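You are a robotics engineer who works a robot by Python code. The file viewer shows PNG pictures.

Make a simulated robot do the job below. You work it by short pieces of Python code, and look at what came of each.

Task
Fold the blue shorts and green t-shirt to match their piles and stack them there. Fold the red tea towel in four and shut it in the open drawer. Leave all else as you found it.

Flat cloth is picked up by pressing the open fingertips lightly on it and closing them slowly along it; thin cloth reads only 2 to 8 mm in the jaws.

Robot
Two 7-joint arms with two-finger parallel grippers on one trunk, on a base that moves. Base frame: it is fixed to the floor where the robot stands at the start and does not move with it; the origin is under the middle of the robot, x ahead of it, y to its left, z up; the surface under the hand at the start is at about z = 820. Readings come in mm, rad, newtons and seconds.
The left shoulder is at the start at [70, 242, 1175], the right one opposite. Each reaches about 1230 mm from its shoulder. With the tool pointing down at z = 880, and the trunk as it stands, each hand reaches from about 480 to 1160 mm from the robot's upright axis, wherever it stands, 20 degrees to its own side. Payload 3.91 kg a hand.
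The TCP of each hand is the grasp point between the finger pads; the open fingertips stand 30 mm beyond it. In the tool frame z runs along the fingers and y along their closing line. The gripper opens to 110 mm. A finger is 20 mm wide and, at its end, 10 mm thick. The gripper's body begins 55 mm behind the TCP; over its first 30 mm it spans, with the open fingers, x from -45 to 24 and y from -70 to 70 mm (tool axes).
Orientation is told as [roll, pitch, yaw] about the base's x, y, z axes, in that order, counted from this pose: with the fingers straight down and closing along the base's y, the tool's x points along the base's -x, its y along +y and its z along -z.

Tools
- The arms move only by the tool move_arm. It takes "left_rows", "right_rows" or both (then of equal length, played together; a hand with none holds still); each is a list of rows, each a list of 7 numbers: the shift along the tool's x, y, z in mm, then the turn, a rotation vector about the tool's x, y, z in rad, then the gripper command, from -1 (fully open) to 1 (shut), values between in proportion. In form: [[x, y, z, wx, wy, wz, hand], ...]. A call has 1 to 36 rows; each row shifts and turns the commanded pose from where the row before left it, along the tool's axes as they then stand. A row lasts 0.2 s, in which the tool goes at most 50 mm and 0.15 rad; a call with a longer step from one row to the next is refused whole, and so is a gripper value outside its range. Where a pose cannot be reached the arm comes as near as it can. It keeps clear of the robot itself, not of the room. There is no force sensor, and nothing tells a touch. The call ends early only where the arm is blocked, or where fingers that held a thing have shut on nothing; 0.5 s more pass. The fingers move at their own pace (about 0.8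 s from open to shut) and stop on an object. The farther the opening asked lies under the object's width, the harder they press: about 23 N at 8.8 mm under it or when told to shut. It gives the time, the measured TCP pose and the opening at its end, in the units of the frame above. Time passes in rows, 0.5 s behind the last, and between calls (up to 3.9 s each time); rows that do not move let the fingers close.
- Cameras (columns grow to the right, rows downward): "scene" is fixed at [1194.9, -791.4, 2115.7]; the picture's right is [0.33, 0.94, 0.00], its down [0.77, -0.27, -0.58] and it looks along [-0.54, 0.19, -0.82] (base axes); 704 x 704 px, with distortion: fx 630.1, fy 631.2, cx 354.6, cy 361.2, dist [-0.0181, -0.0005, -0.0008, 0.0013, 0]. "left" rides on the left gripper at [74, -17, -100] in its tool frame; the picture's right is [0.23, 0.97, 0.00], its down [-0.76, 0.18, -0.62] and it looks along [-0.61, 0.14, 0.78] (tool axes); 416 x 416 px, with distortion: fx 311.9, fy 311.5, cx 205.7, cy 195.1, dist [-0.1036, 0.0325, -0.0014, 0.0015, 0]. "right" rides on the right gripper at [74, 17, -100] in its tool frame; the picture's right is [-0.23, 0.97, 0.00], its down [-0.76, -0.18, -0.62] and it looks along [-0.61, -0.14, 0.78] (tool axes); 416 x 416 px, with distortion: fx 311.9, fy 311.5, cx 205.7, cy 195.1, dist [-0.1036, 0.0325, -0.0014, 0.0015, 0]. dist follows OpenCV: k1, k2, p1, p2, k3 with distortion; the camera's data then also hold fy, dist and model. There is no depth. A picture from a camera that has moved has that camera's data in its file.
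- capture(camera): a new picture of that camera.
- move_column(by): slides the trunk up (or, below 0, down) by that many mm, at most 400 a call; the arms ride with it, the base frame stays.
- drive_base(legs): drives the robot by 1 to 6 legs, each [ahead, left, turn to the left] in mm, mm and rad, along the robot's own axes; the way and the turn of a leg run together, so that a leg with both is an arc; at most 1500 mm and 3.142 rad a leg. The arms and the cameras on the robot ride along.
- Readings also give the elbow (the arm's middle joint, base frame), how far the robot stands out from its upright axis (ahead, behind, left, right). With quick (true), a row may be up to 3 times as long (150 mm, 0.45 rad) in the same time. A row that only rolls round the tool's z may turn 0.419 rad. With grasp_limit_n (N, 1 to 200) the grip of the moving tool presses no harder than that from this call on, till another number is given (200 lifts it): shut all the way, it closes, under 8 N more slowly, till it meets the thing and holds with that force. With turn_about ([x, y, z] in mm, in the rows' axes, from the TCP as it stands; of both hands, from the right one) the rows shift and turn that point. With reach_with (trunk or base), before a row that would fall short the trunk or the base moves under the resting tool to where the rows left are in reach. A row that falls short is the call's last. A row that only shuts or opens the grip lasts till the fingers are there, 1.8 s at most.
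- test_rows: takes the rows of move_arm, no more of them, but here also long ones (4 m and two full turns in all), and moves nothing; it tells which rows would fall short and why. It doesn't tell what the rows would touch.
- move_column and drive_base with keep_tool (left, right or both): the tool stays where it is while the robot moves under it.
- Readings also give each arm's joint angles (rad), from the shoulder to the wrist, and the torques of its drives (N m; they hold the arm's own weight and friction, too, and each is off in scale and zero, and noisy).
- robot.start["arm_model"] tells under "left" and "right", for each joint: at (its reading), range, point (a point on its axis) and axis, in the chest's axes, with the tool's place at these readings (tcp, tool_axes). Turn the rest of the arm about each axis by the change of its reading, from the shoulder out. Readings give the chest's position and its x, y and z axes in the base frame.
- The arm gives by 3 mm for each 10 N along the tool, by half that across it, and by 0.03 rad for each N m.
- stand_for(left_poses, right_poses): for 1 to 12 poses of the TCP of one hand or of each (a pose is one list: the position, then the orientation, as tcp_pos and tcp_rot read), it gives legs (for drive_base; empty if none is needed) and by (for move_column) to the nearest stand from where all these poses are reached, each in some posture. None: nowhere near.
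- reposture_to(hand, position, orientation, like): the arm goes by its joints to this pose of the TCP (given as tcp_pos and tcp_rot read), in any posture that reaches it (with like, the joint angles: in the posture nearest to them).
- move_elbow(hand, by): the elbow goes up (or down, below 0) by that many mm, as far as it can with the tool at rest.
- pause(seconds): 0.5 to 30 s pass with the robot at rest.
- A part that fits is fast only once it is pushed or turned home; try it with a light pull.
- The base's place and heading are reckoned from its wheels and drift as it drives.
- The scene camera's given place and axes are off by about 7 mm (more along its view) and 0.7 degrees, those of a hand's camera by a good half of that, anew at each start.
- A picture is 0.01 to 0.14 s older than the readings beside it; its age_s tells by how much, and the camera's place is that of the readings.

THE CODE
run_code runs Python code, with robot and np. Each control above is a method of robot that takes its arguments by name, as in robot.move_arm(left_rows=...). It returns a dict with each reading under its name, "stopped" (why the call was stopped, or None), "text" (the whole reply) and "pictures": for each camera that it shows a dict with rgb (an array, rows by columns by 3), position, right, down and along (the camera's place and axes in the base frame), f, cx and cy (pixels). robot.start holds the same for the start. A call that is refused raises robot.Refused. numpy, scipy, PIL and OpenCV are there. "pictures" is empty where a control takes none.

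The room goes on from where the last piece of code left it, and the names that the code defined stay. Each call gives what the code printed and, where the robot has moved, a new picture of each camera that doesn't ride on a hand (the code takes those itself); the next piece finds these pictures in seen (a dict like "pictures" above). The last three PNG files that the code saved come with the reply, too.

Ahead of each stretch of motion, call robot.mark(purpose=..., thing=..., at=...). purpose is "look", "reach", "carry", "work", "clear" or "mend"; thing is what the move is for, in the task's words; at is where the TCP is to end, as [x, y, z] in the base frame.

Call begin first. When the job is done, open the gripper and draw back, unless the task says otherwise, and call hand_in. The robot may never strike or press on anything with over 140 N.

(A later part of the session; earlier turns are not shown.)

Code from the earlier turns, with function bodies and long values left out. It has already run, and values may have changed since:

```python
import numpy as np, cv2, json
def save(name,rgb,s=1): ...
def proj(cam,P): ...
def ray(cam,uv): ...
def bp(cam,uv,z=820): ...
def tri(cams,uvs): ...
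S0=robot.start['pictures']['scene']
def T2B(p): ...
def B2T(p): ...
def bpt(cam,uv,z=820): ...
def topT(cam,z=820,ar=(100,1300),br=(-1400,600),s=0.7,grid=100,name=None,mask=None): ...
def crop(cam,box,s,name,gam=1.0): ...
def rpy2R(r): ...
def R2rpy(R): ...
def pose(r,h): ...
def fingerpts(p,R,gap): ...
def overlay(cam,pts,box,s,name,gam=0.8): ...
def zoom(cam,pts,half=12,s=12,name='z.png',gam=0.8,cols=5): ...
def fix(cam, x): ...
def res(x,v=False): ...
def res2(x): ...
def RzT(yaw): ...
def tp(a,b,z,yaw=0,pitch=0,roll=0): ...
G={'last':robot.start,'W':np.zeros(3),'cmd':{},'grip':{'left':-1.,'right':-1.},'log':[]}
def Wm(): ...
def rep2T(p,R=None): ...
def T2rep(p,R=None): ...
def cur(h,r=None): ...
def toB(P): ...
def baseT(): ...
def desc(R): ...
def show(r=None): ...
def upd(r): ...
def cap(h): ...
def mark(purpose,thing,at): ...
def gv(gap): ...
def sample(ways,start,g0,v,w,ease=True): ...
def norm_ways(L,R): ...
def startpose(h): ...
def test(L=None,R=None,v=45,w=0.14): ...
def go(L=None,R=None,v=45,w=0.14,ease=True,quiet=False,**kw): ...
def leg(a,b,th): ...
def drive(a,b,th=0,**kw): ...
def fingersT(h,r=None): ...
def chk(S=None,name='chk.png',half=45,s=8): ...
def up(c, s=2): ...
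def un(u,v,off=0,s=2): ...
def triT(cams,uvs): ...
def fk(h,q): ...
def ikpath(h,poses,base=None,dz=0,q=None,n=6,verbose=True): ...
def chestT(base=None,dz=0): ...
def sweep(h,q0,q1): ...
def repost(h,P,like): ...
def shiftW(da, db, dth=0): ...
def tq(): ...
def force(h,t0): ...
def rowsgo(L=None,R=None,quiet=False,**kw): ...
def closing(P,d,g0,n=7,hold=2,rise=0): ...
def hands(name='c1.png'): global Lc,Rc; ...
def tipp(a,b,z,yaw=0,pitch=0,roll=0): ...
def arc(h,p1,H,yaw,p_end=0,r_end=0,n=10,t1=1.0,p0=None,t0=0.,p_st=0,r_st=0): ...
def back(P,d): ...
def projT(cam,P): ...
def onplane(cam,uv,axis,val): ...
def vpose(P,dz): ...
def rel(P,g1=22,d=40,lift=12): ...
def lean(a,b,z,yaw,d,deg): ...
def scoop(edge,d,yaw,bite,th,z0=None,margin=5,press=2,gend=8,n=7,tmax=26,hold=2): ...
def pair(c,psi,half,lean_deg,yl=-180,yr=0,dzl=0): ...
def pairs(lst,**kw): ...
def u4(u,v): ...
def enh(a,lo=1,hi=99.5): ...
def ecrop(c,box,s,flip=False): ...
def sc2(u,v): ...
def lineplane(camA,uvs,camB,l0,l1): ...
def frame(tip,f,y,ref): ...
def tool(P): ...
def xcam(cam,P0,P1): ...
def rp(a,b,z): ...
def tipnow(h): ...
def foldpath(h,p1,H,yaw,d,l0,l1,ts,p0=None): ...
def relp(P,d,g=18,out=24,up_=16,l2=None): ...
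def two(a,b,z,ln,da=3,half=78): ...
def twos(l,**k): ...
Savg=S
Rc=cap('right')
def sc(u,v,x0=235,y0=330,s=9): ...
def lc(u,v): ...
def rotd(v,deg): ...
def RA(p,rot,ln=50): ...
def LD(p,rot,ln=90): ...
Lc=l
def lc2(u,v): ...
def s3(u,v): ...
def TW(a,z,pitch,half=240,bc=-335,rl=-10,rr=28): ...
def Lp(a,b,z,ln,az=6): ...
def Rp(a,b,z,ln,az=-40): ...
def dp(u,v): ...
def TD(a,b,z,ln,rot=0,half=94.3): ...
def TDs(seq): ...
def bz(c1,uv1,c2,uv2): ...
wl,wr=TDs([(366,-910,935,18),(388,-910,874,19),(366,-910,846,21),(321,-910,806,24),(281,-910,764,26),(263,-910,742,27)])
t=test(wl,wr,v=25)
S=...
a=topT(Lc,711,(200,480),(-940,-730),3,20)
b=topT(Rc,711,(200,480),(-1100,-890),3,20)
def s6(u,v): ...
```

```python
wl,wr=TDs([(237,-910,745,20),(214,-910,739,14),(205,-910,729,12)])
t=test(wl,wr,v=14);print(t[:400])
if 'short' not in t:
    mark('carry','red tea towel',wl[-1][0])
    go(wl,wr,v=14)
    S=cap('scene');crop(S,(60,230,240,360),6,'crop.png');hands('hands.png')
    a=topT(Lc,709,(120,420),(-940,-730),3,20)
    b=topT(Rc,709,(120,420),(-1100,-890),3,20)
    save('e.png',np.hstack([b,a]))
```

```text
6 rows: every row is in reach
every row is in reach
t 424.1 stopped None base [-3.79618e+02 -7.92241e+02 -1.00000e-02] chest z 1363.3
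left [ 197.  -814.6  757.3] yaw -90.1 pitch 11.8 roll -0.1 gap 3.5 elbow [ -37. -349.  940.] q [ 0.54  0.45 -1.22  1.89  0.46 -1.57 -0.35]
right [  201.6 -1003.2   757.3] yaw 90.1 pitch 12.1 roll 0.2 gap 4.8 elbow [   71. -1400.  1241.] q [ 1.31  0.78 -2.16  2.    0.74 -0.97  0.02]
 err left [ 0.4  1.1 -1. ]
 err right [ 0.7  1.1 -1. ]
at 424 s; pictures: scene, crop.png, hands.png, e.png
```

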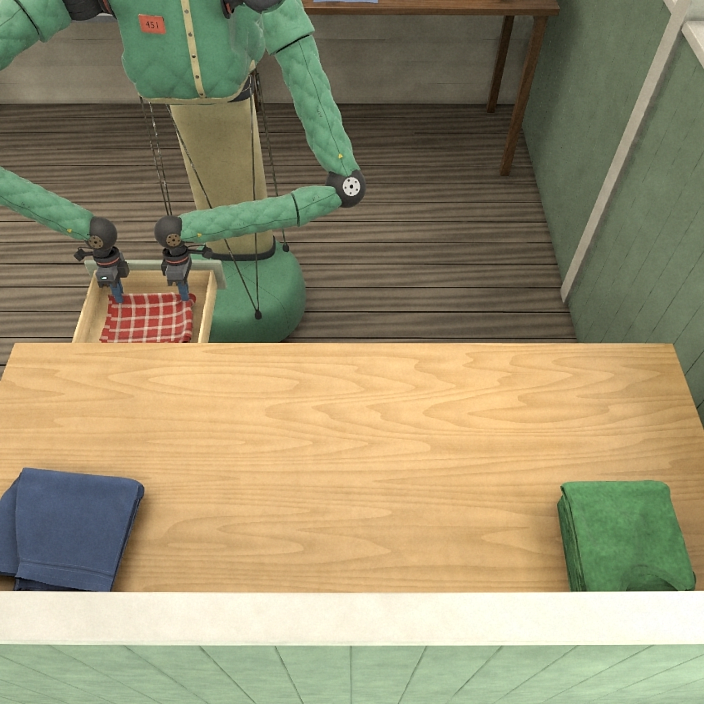

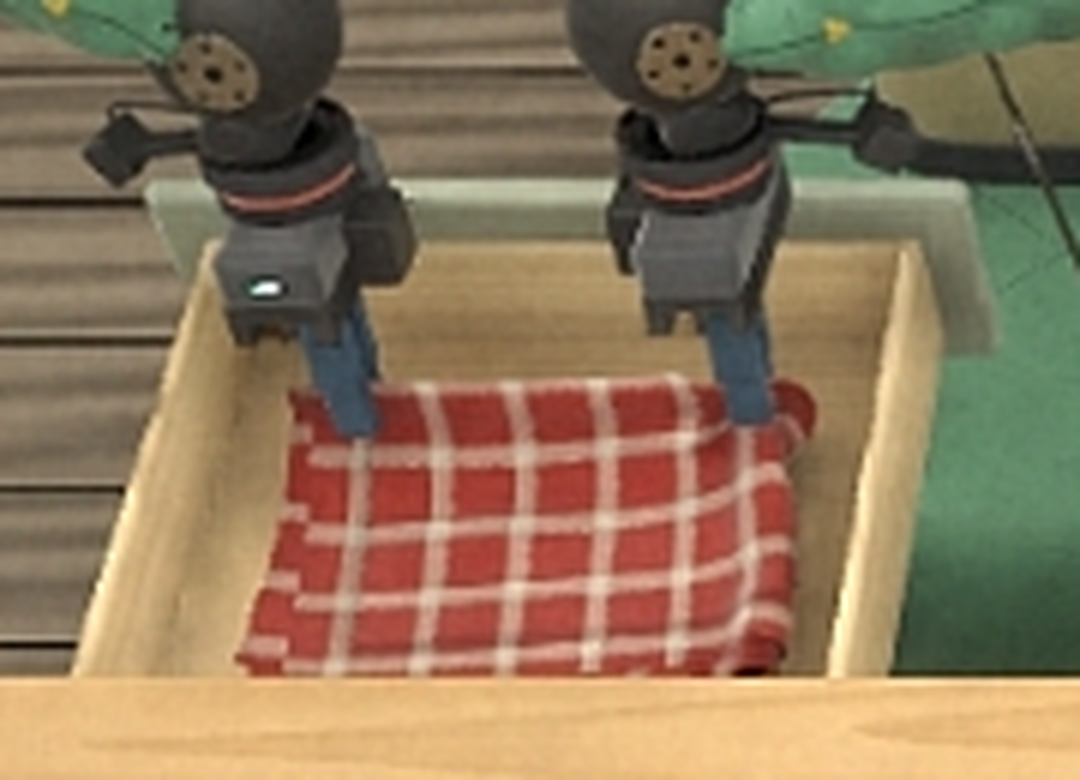

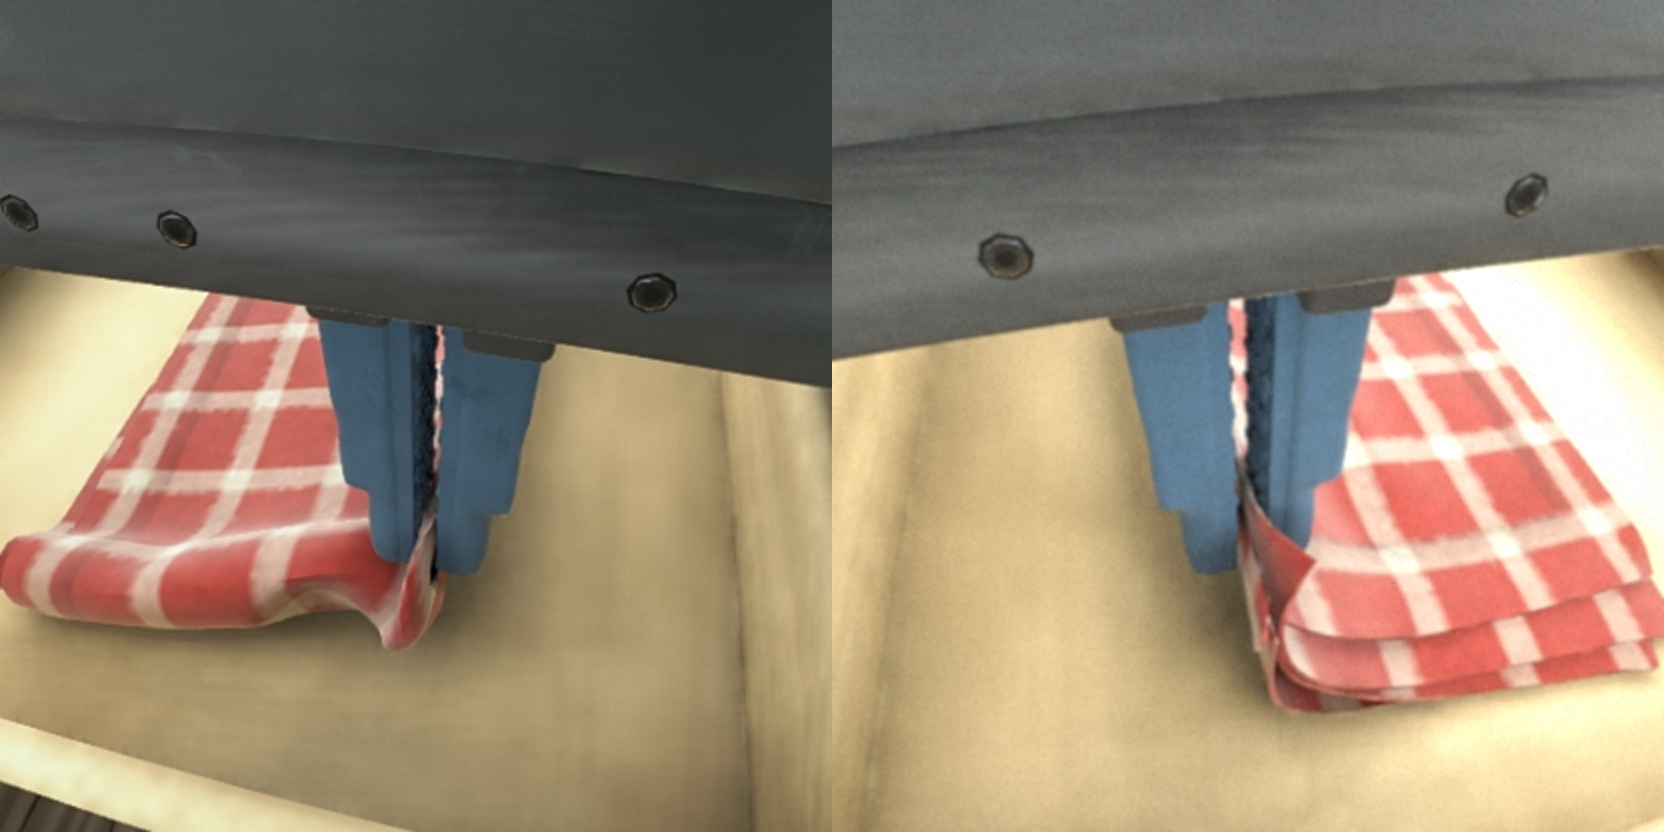

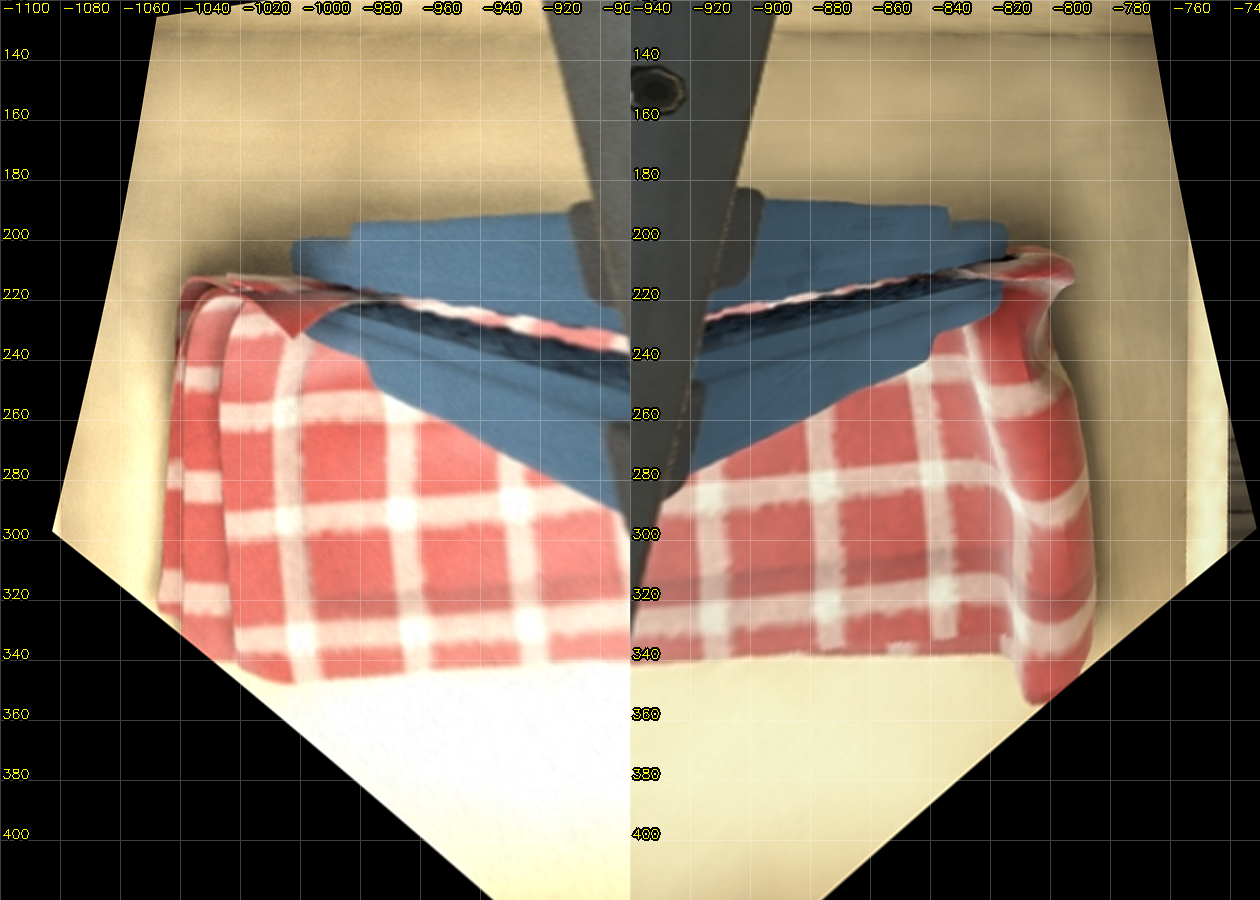

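```python
wl,wr=TDs([(202,-910,729,12),(183,-910,736,12),(170,-910,770,14),(160,-910,830,16)])
gs=[gv(18),gv(22),gv(22),gv(22)]
wl=list(zip(wl,gs));wr=list(zip(wr,gs))
t=test(wl,wr,v=[1.2,10,18,28]);print(t[:400])
if 'short' not in t:
    mark('clear','red tea towel',wl[-1][0][0])
    go(wl,wr,v=[1.2,10,18,28])
    S=cap('scene');crop(S,(60,230,240,360),6,'crop.png');hands('hands.png')
    a=topT(Lc,709,(60,400),(-940,-730),3,20)
    b=topT(Rc,709,(60,400),(-1100,-890),3,20)
    save('e.png',np.hstack([b,a]))
```

```text
10 rows: every row is in reach
every row is in reach
t 427.2 stopped None base [-3.79618e+02 -7.92241e+02 -1.00000e-02] chest z 1363.8
left [ 150.5 -814.1  858.2] yaw -90.1 pitch 15.9 roll -0.0 gap 21.5 elbow [ -29. -335.  953.] q [ 0.56  0.48 -1.22  2.12  0.43 -1.75 -0.26]
right [  154.7 -1003.7   858.3] yaw 90.1 pitch 15.9 roll 0.0 gap 22.8 elbow [   43. -1438.  1286.] q [ 1.41  0.88 -2.16  2.25  0.68 -1.12  0.09]
 err left [ 1.   1.6 -0.6]
 err right [ 0.7  0.6 -0.5]
at 427 s; pictures: scene, crop.png, hands.png, e.png
```

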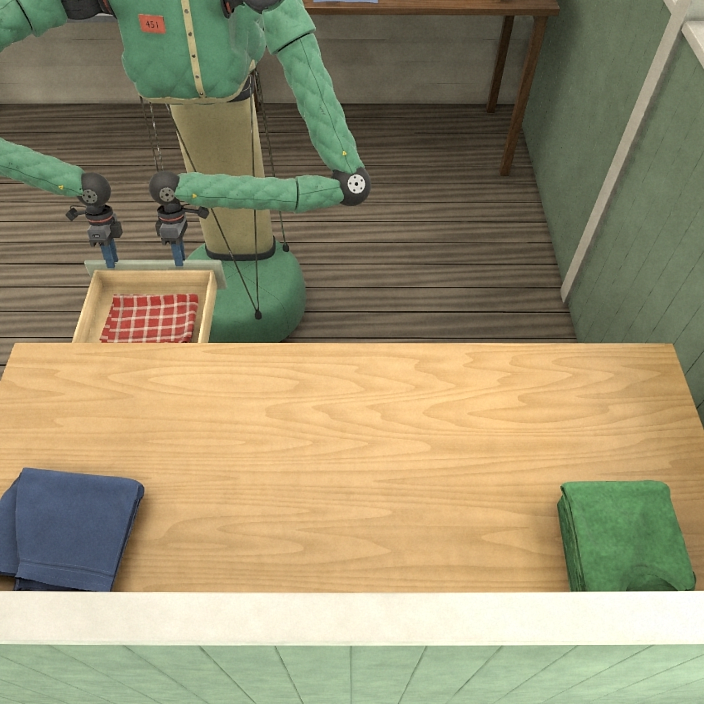

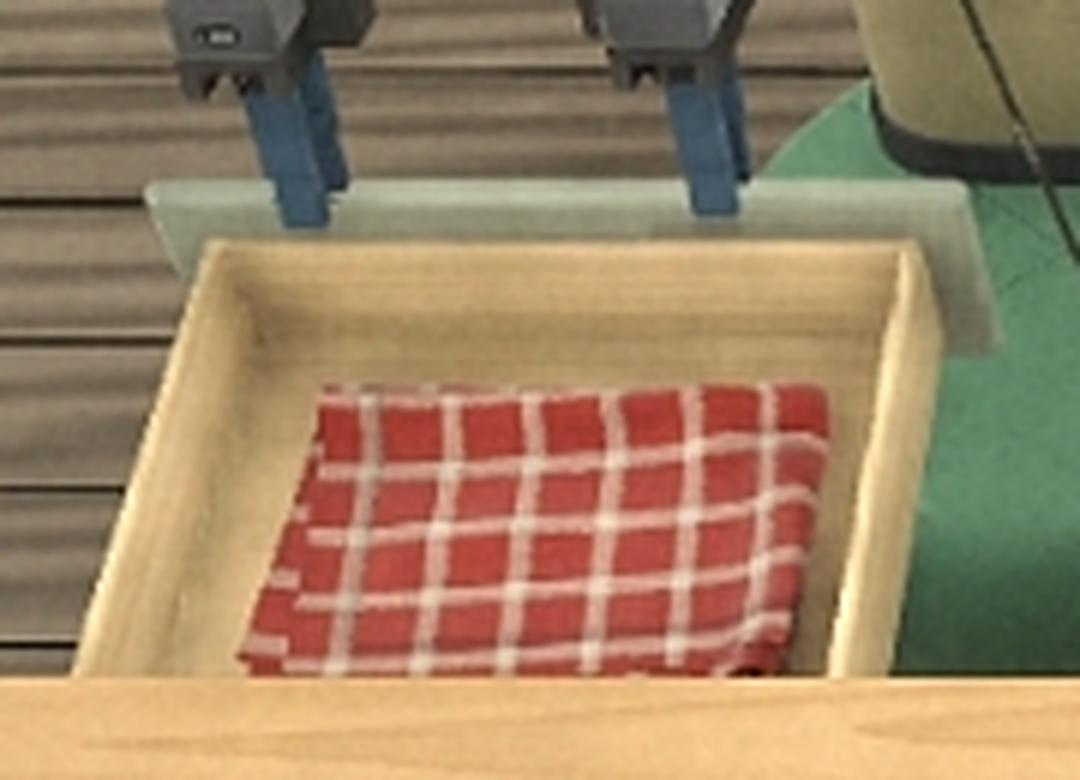

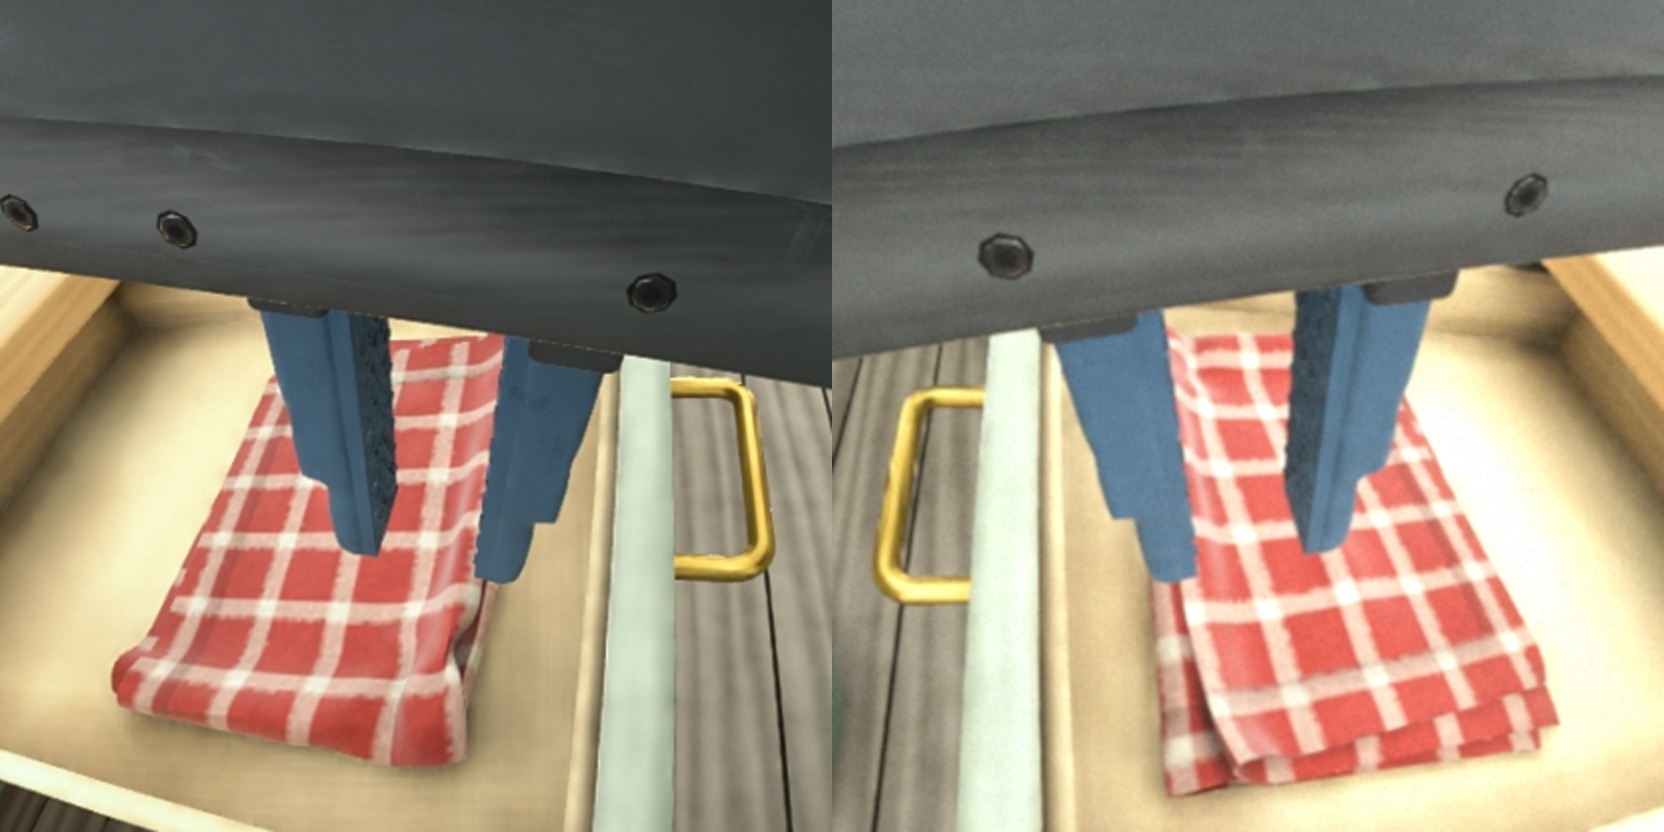

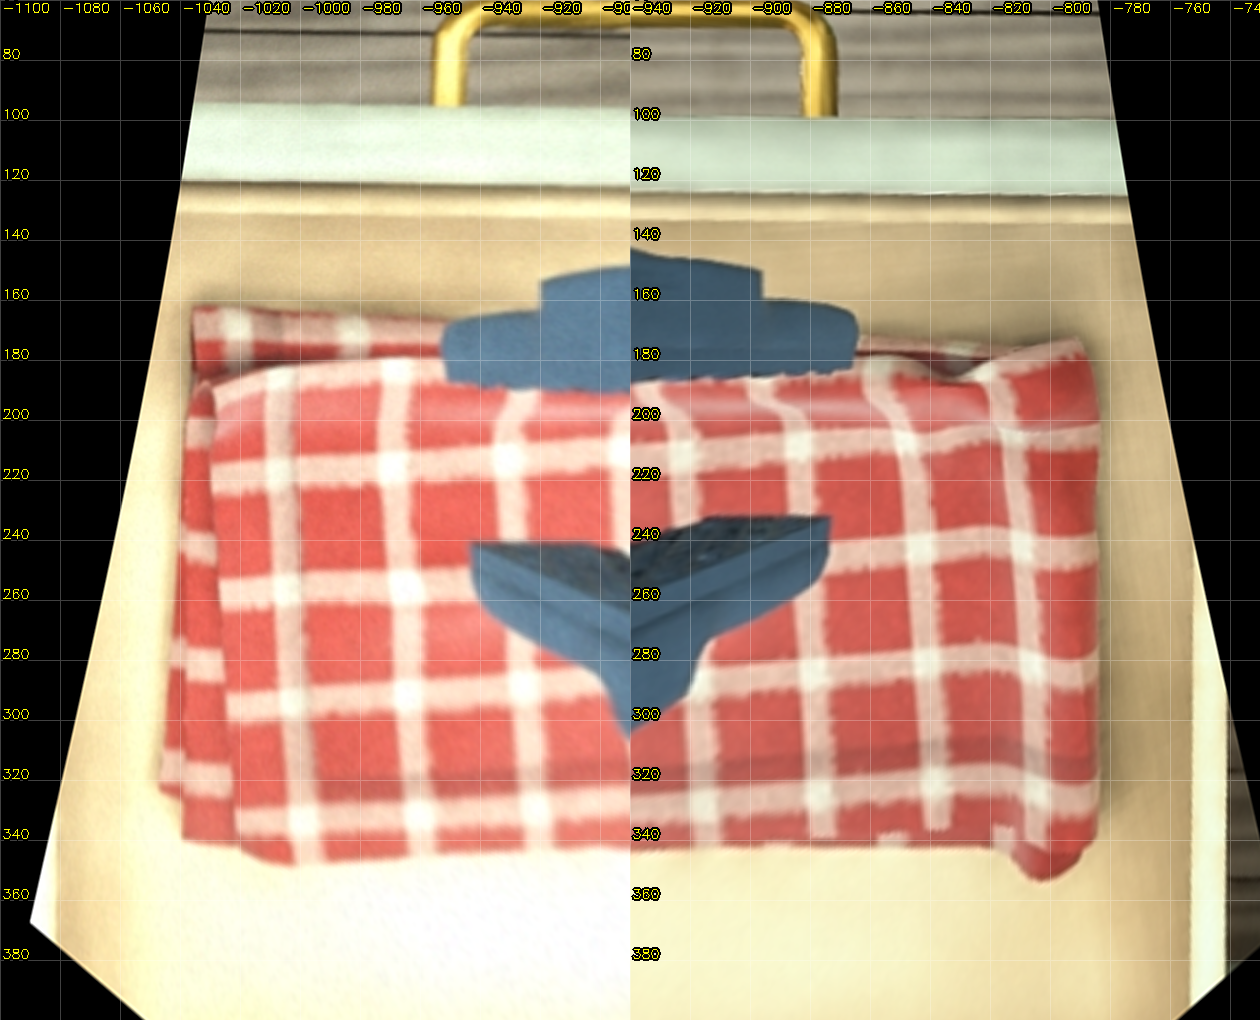

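```python
print('bend +b',triT([Lc,Rc],[un(757,564),un(916,402,832)]))
print('bend -b',triT([Lc,Rc],[un(742,392),un(890,586,832)]))
print('post +b at panel',triT([Lc,Rc],[un(690,568),un(965,397,832)]))
def az(c1,uv1,c2,uv2):
    o1=B2T(c1['position']);d1=B2T(ray(c1,[uv1]))[0];o2=B2T(c2['position']);d2_=B2T(ray(c2,[uv2]))[0]
    t=np.linalg.solve(np.array([d1[[0,2]],-d2_[[0,2]]]).T,(o2-o1)[[0,2]]);return (o1+d1*t[0]).round(1),(o2+d2_*t[1]).round(1)
print('panel front top edge',az(Lc,un(673,480),S,s6(550,180)),az(Rc,un(978,480,832),S,s6(550,180)))
print('loop top',triT([S,Lc],[s6(755,625),un(150,668)]))
print('cams',B2T(Lc['position']),B2T(Rc['position']))
# table edge top and underside
for uv in [(30,322),(30,365)]: print(onplane(Lc,[un(*uv)],2,820),onplane(Lc,[un(*uv)],0,425))
save('e.png',np.hstack([cv2.resize(up(Lc)[250:560,0:220],None,fx=3,fy=3,interpolation=cv2.INTER_CUBIC),cv2.resize(up(Rc)[230:540,612:832],None,fx=3,fy=3,interpolation=cv2.INTER_CUBIC)]))
```

```text
bend +b (array([  69.9, -868.7,  727.9]), array([0., 0.]))
bend -b (array([  68.9, -957.7,  727.8]), array([1.4, 1.4]))
post +b at panel (array([  91.9, -865.5,  728.4]), array([1.9, 1.9]))
panel front top edge (array([ 101.4, -868. ,  779.9]), array([ 101.4, -920.8,  779.9])) (array([ 102.2, -951.4,  780.8]), array([ 102.2, -920.4,  780.8]))
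loop top (array([ 324. , -801.5,  716.5]), array([0.3, 0.3]))
cams [ 108.54499349 -739.67063446  950.6421126 ] [  115.94045368 -1075.22939893   945.97650768]
[[ 415.3 -936.1  820. ]] [[ 425.  -942.3  815.9]]
[[ 383.3 -900.1  820. ]] [[ 425.  -924.5  800.2]]
at 427 s; pictures: e.png
```

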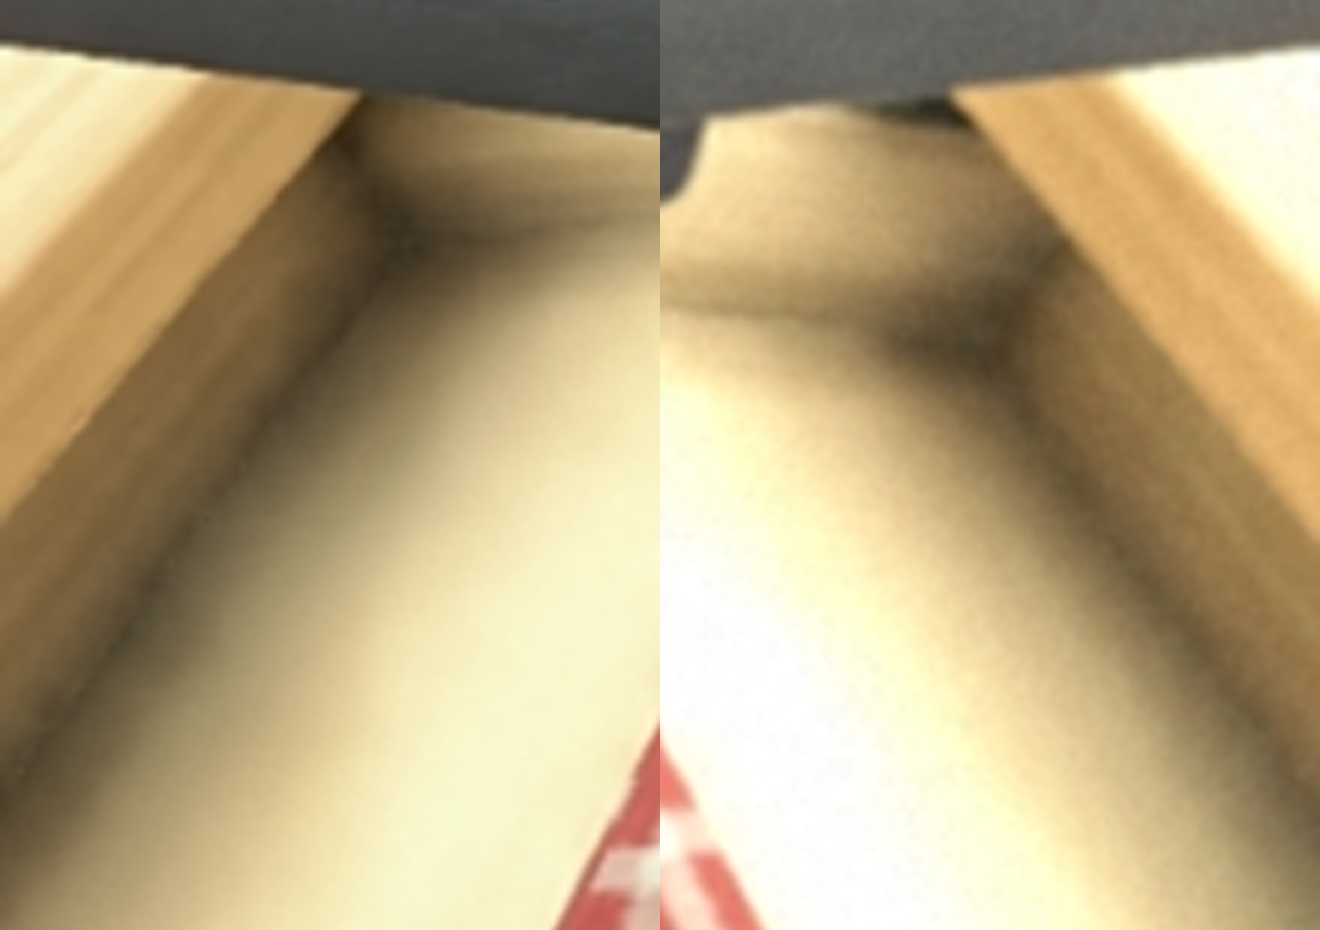

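```python
def RP(a,z,ln): return lean(a,-1004,z,90,(1,0),ln)
wr=[(RP(100,828,33),gv(8)),(RP(70,780,48),gv(0)),(RP(86,742,57),gv(0))]
wl=[(lean(165,-760,845,-90,(1,0),22),gv(22)),(lean(180,-700,855,-90,(1,0),28),gv(22)),(lean(195,-640,860,-90,(1,0),34),gv(22))]
wr2=[RP(104,741,58),RP(250,740,64),RP(400,738,69)]
t=test(wl,wr,v=30);print(t[:400])
t2=test(None,wr+wr2,v=30);print(t2[:400])
if 'short' not in t and 'short' not in t2:
    mark('reach','drawer',wr[-1][0][0])
    go(wl,wr,v=[32,28,20])
    mark('work','drawer',wr2[-1][0])
    go(None,wr2,v=[9,26,26])
    print(G['last']['right_joint torques'])
    S=cap('scene');crop(S,(60,260,240,390),6,'crop.png');hands('hands.png')
```

```text
8 rows: every row is in reach
every row is in reach
18 rows: every row is in reach
every row is in reach
t 430.2 stopped None base [-3.79652e+02 -7.92147e+02 -1.00000e-02] chest z 1364.2
left [ 178.6 -638.6  883.9] yaw -90.2 pitch 33.8 roll -0.1 gap 21.5 elbow [-105. -168. 1040.] q [ 0.51  0.85 -1.17  2.29  0.22 -1.46 -0.29]
right [   61.5 -1003.5   758. ] yaw 89.8 pitch 56.9 roll -0.2 gap 0.0 elbow [  -33. -1429.  1117.] q [ 0.91  0.86 -2.18  2.19 -0.54 -1.48  0.49]
 err left [ 0.4  1.4 -1. ]
 err right [ 0.7  0.5 -0.3]
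t 433.6 stopped None base [-3.79618e+02 -7.92241e+02 -1.20000e-02] chest z 1363.5
left [ 178.6 -638.7  884. ] yaw -90.2 pitch 33.8 roll -0.1 gap 21.5 elbow [-105. -168. 1039.] q [ 0.51  0.86 -1.17  2.29  0.22 -1.46 -0.29]
right [  368.4 -1005.5   748.9] yaw 88.3 pitch 69.2 roll -1.9 gap 0.0 elbow [   60. -1364.  1144.] q [ 1.08  0.7  -2.04  1.71 -0.46 -1.16  0.58]
 err right [-3.6 -1.5  0.1]
[41.34, 4.74, 15.65, 4.16, -1.0, 0.7, -0.5]
at 434 s; pictures: scene, crop.png, hands.png
```

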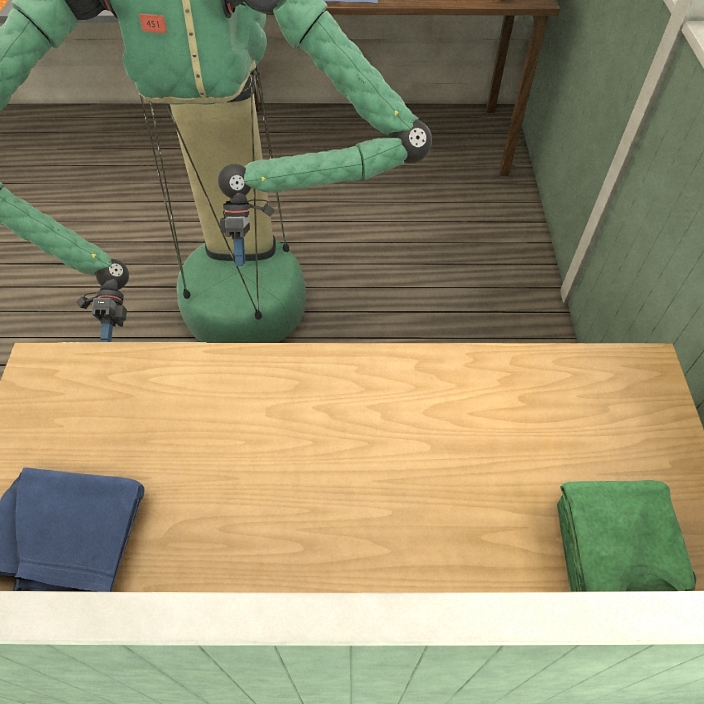

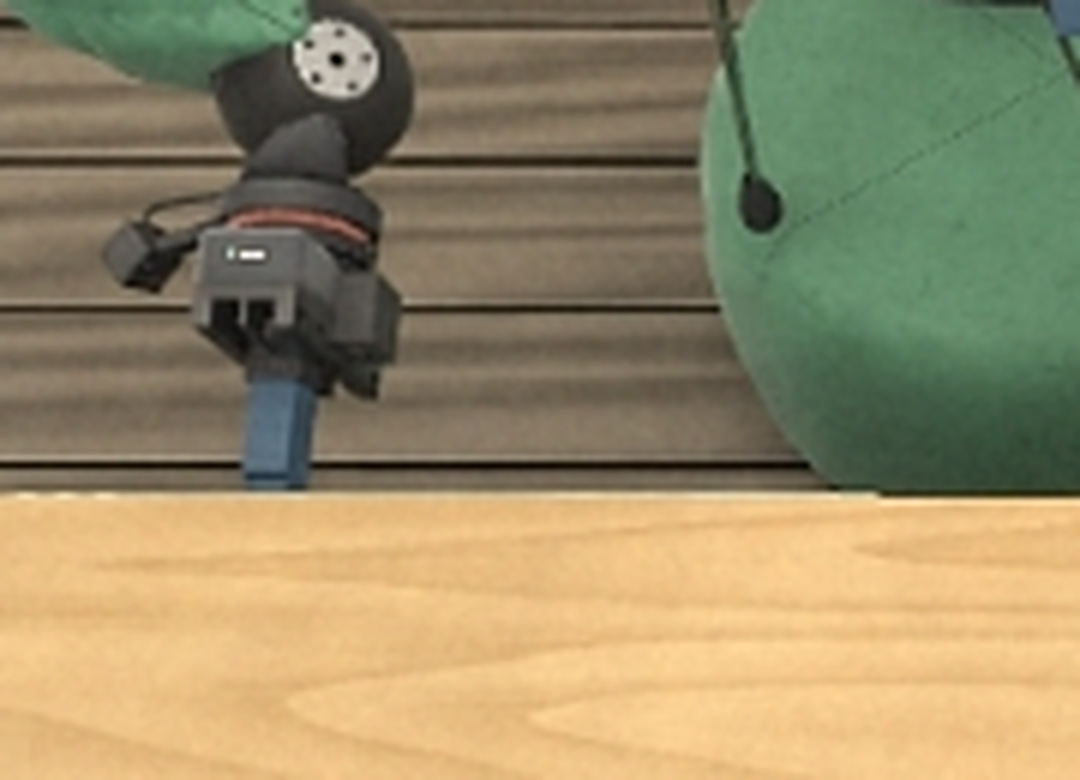

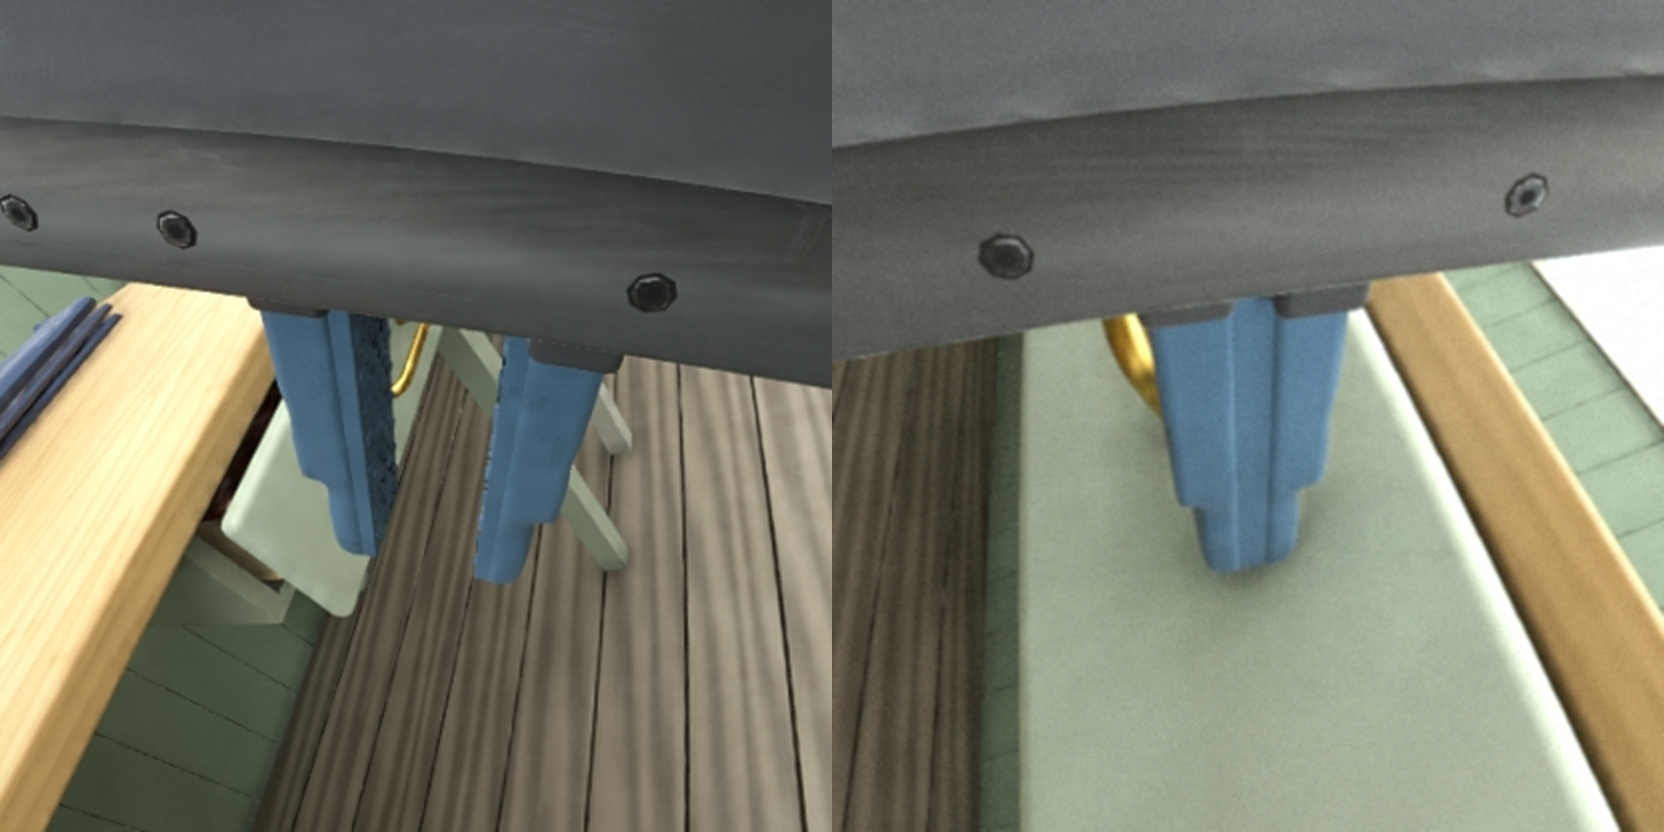

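```python
save('e.png',cv2.resize(up(Lc)[470:670,130:400],None,fx=4,fy=4,interpolation=cv2.INTER_CUBIC))
for nm,uv in {'panel top corner':(226,530),'panel bottom corner':(345,614),'casing bottom corner':(281,622),'casing edge':(200,565),'casing inner':(230,560)}.items():
    print(nm,[onplane(Lc,[un(*uv)],1,b)[0].tolist() for b in (-712,-718,-724)])
```

```text
panel top corner [[398.7, -712.0, 790.3], [410.4, -718.0, 783.5], [422.1, -724.0, 776.6]]
panel bottom corner [[394.4, -712.0, 686.8], [405.9, -718.0, 675.7], [417.4, -724.0, 664.7]]
casing bottom corner [[461.9, -712.0, 680.5], [476.1, -718.0, 669.2], [490.4, -724.0, 657.9]]
casing edge [[458.6, -712.0, 761.6], [472.7, -718.0, 753.6], [486.8, -724.0, 745.6]]
casing inner [[427.0, -712.0, 762.3], [439.8, -718.0, 754.3], [452.6, -724.0, 746.3]]
at 434 s; pictures: e.png
```

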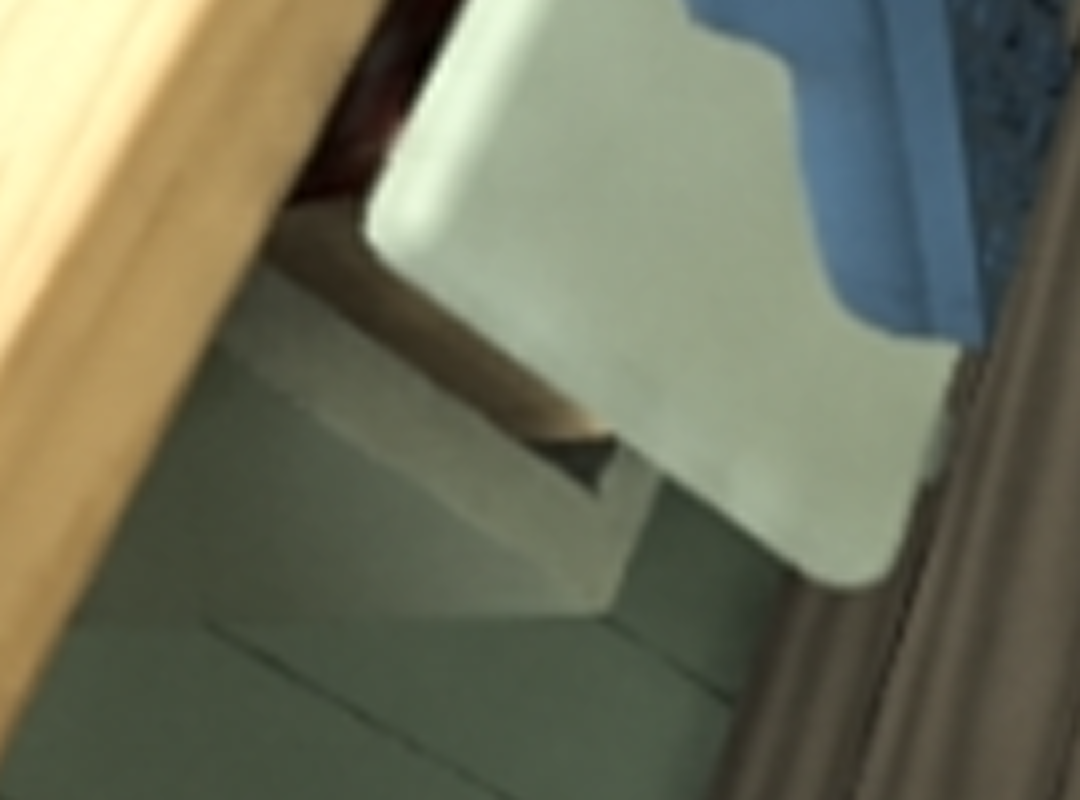

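```python
w=[RP(440,737,72),RP(457,737,73)]
mark('work','drawer',w[-1][0])
go(None,w,v=[12,5])
print(G['last']['right_joint torques'])
hands('hands.png')
save('e.png',cv2.resize(up(Lc)[470:670,130:400],None,fx=4,fy=4,interpolation=cv2.INTER_CUBIC))
```

```text
t 435.4 stopped None base [-3.79840e+02 -7.92214e+02 -1.20000e-02] chest z 1364.3
left [ 177.7 -638.8  884.4] yaw -90.2 pitch 33.9 roll -0.0 gap 21.5 elbow [-105. -169. 1040.] q [ 0.51  0.85 -1.17  2.28  0.22 -1.46 -0.29]
right [  418.5 -1005.8   746.5] yaw 87.9 pitch 73.2 roll -2.2 gap 0.0 elbow [   71. -1343.  1136.] q [ 1.07  0.65 -2.01  1.59 -0.51 -1.12  0.63]
 err right [-9.8 -1.8  0.7]
[49.6, -0.84, 20.39, -1.06, -0.95, 1.58, -0.71]
at 435 s; pictures: scene, hands.png, e.png
```

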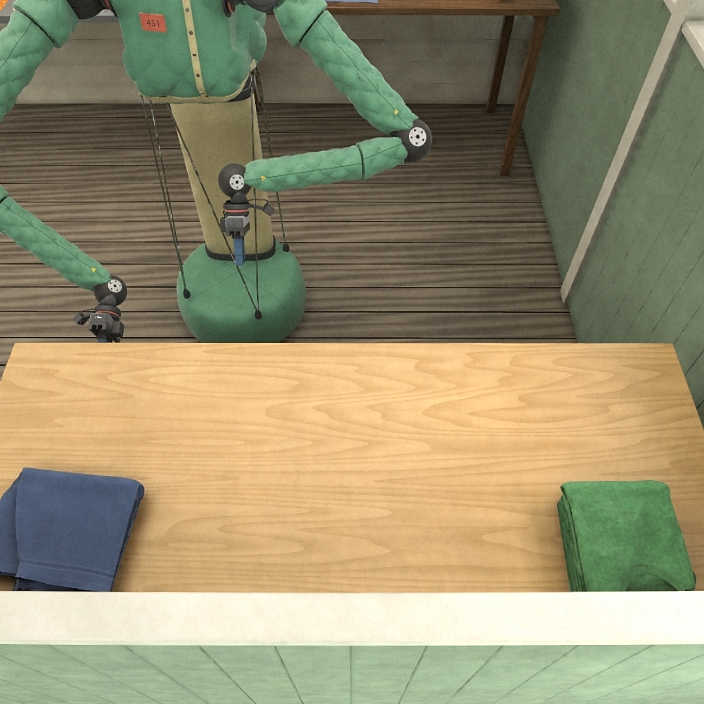

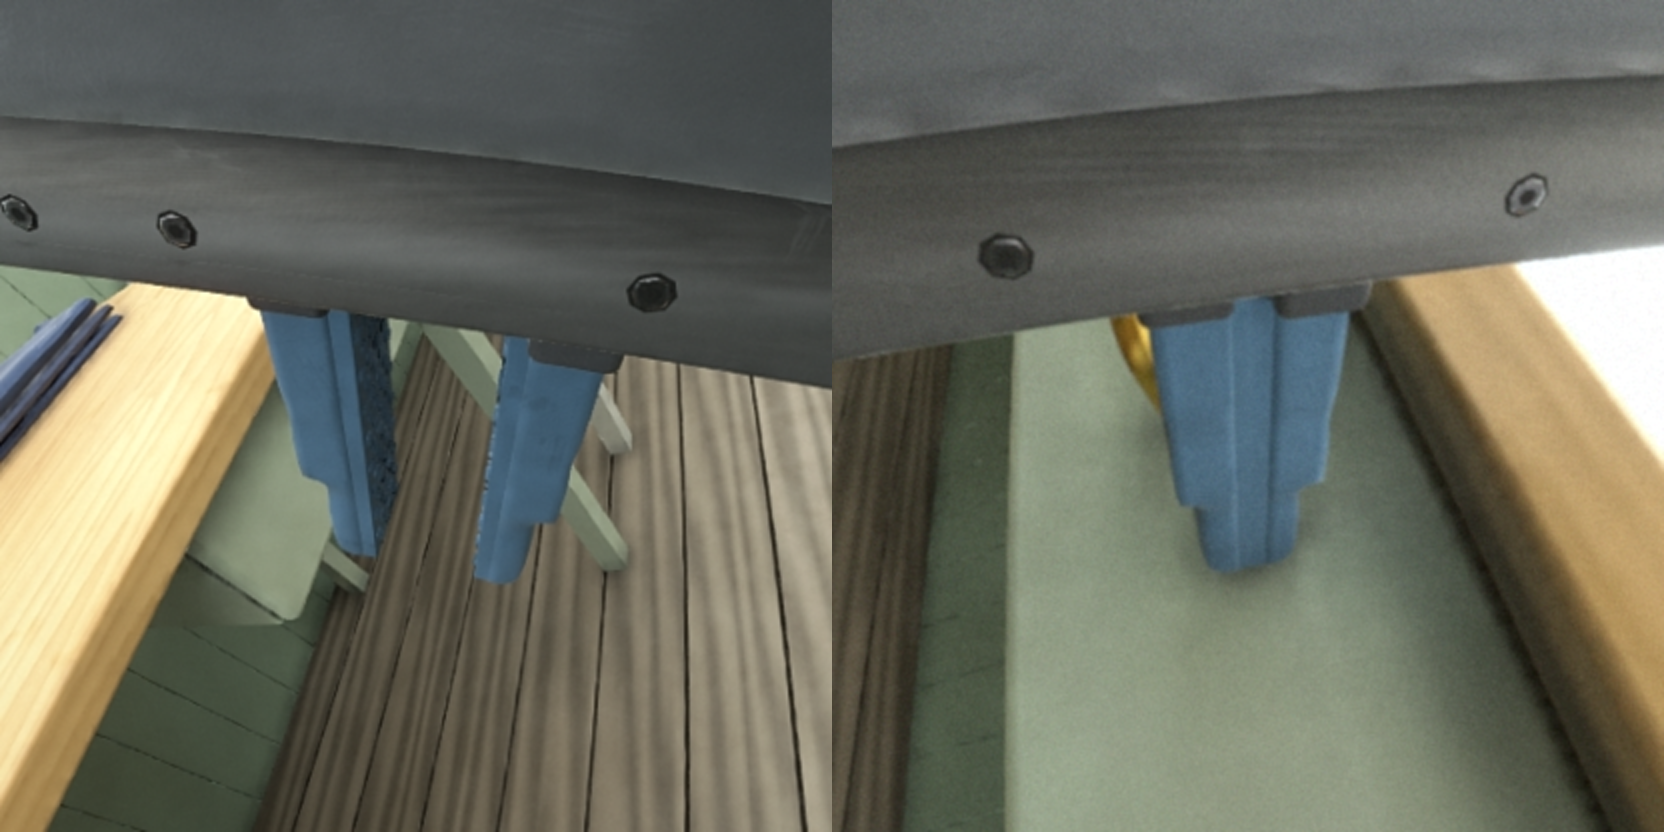

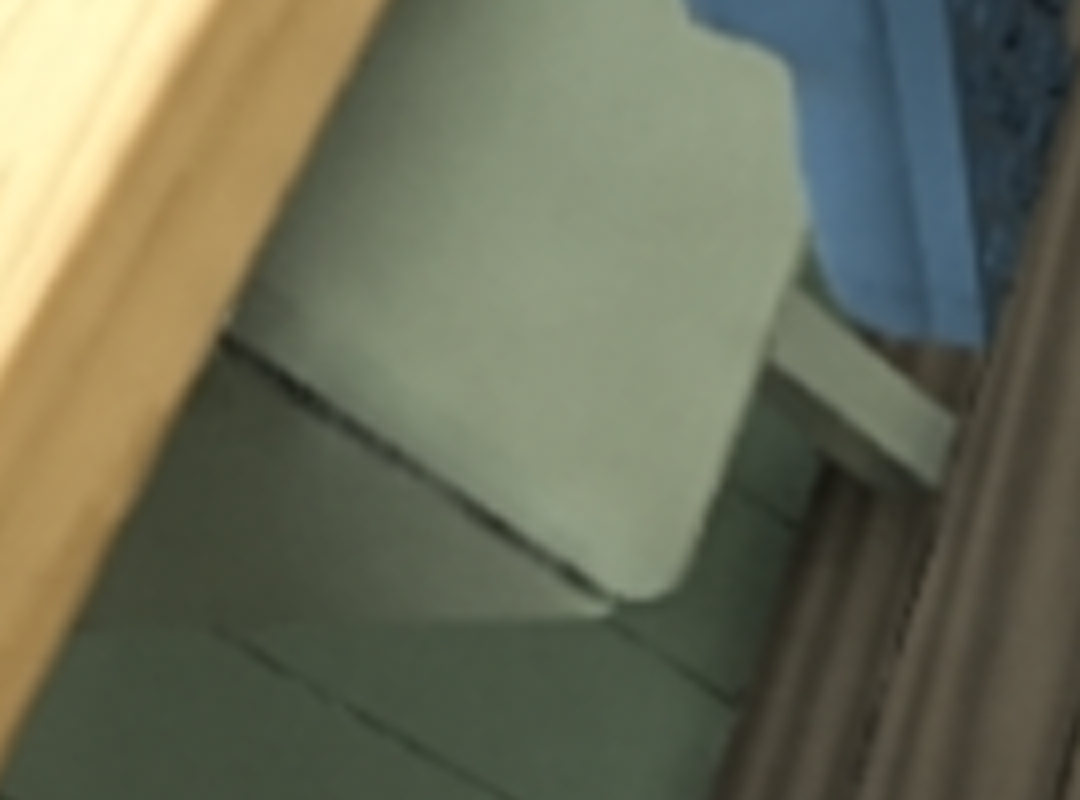

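```python
wr=[(RP(415,738,72),gv(0)),(RP(330,770,62),gv(50)),(RP(230,860,42),-1.0)]
P=startpose('left')
wl=[(P,gv(22)),(P,gv(60)),(P,-1.0)]
t=test(wl,wr,v=35);print(t[:300])
if 'short' not in t:
    mark('clear','drawer',wr[-1][0][0])
    go(wl,wr,v=[20,35,35])
    hands('hands.png')
    ims=[cap('scene') for _ in range(4)]
    S=dict(ims[-1]);S['rgb']=np.mean([x['rgb'].astype(float) for x in ims],0).round().astype(np.uint8)
    a=cv2.resize(np.ascontiguousarray(S['rgb'][450:600,0:170]),None,fx=4,fy=4,interpolation=cv2.INTER_CUBIC)
    b=cv2.resize(np.ascontiguousarray(S['rgb'][450:600,534:704]),None,fx=4,fy=4,interpolation=cv2.INTER_CUBIC)
    a0=cv2.resize(np.ascontiguousarray(S0['rgb'][450:600,0:170]),None,fx=4,fy=4,interpolation=cv2.INTER_CUBIC)
    b0=cv2.resize(np.ascontiguousarray(S0['rgb'][450:600,534:704]),None,fx=4,fy=4,interpolation=cv2.INTER_CUBIC)
    save('piles.png',np.vstack([np.hstack([a0,b0]),np.hstack([a,b])]))
    save('start.png',S0['rgb'])
```

```text
9 rows: every row is in reach
every row is in reach
t 437.9 stopped None base [-3.79618e+02 -7.92241e+02 -1.20000e-02] chest z 1364.2
left [ 178.8 -638.2  883.4] yaw -89.9 pitch 34.0 roll -0.0 gap 110.0 elbow [-106. -168. 1039.] q [ 0.51  0.86 -1.17  2.29  0.21 -1.46 -0.28]
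right [  210.5 -1003.1   881.5] yaw 90.2 pitch 41.9 roll -0.1 gap 110.0 elbow [   20. -1448.  1248.] q [ 1.28  0.92 -2.07  2.25  0.14 -1.23  0.24]
 err left [ 0.5  1.8 -1.5]
 err right [ 0.6  0.9 -0.8]
at 438 s; pictures: scene, hands.png, piles.png, start.png
```

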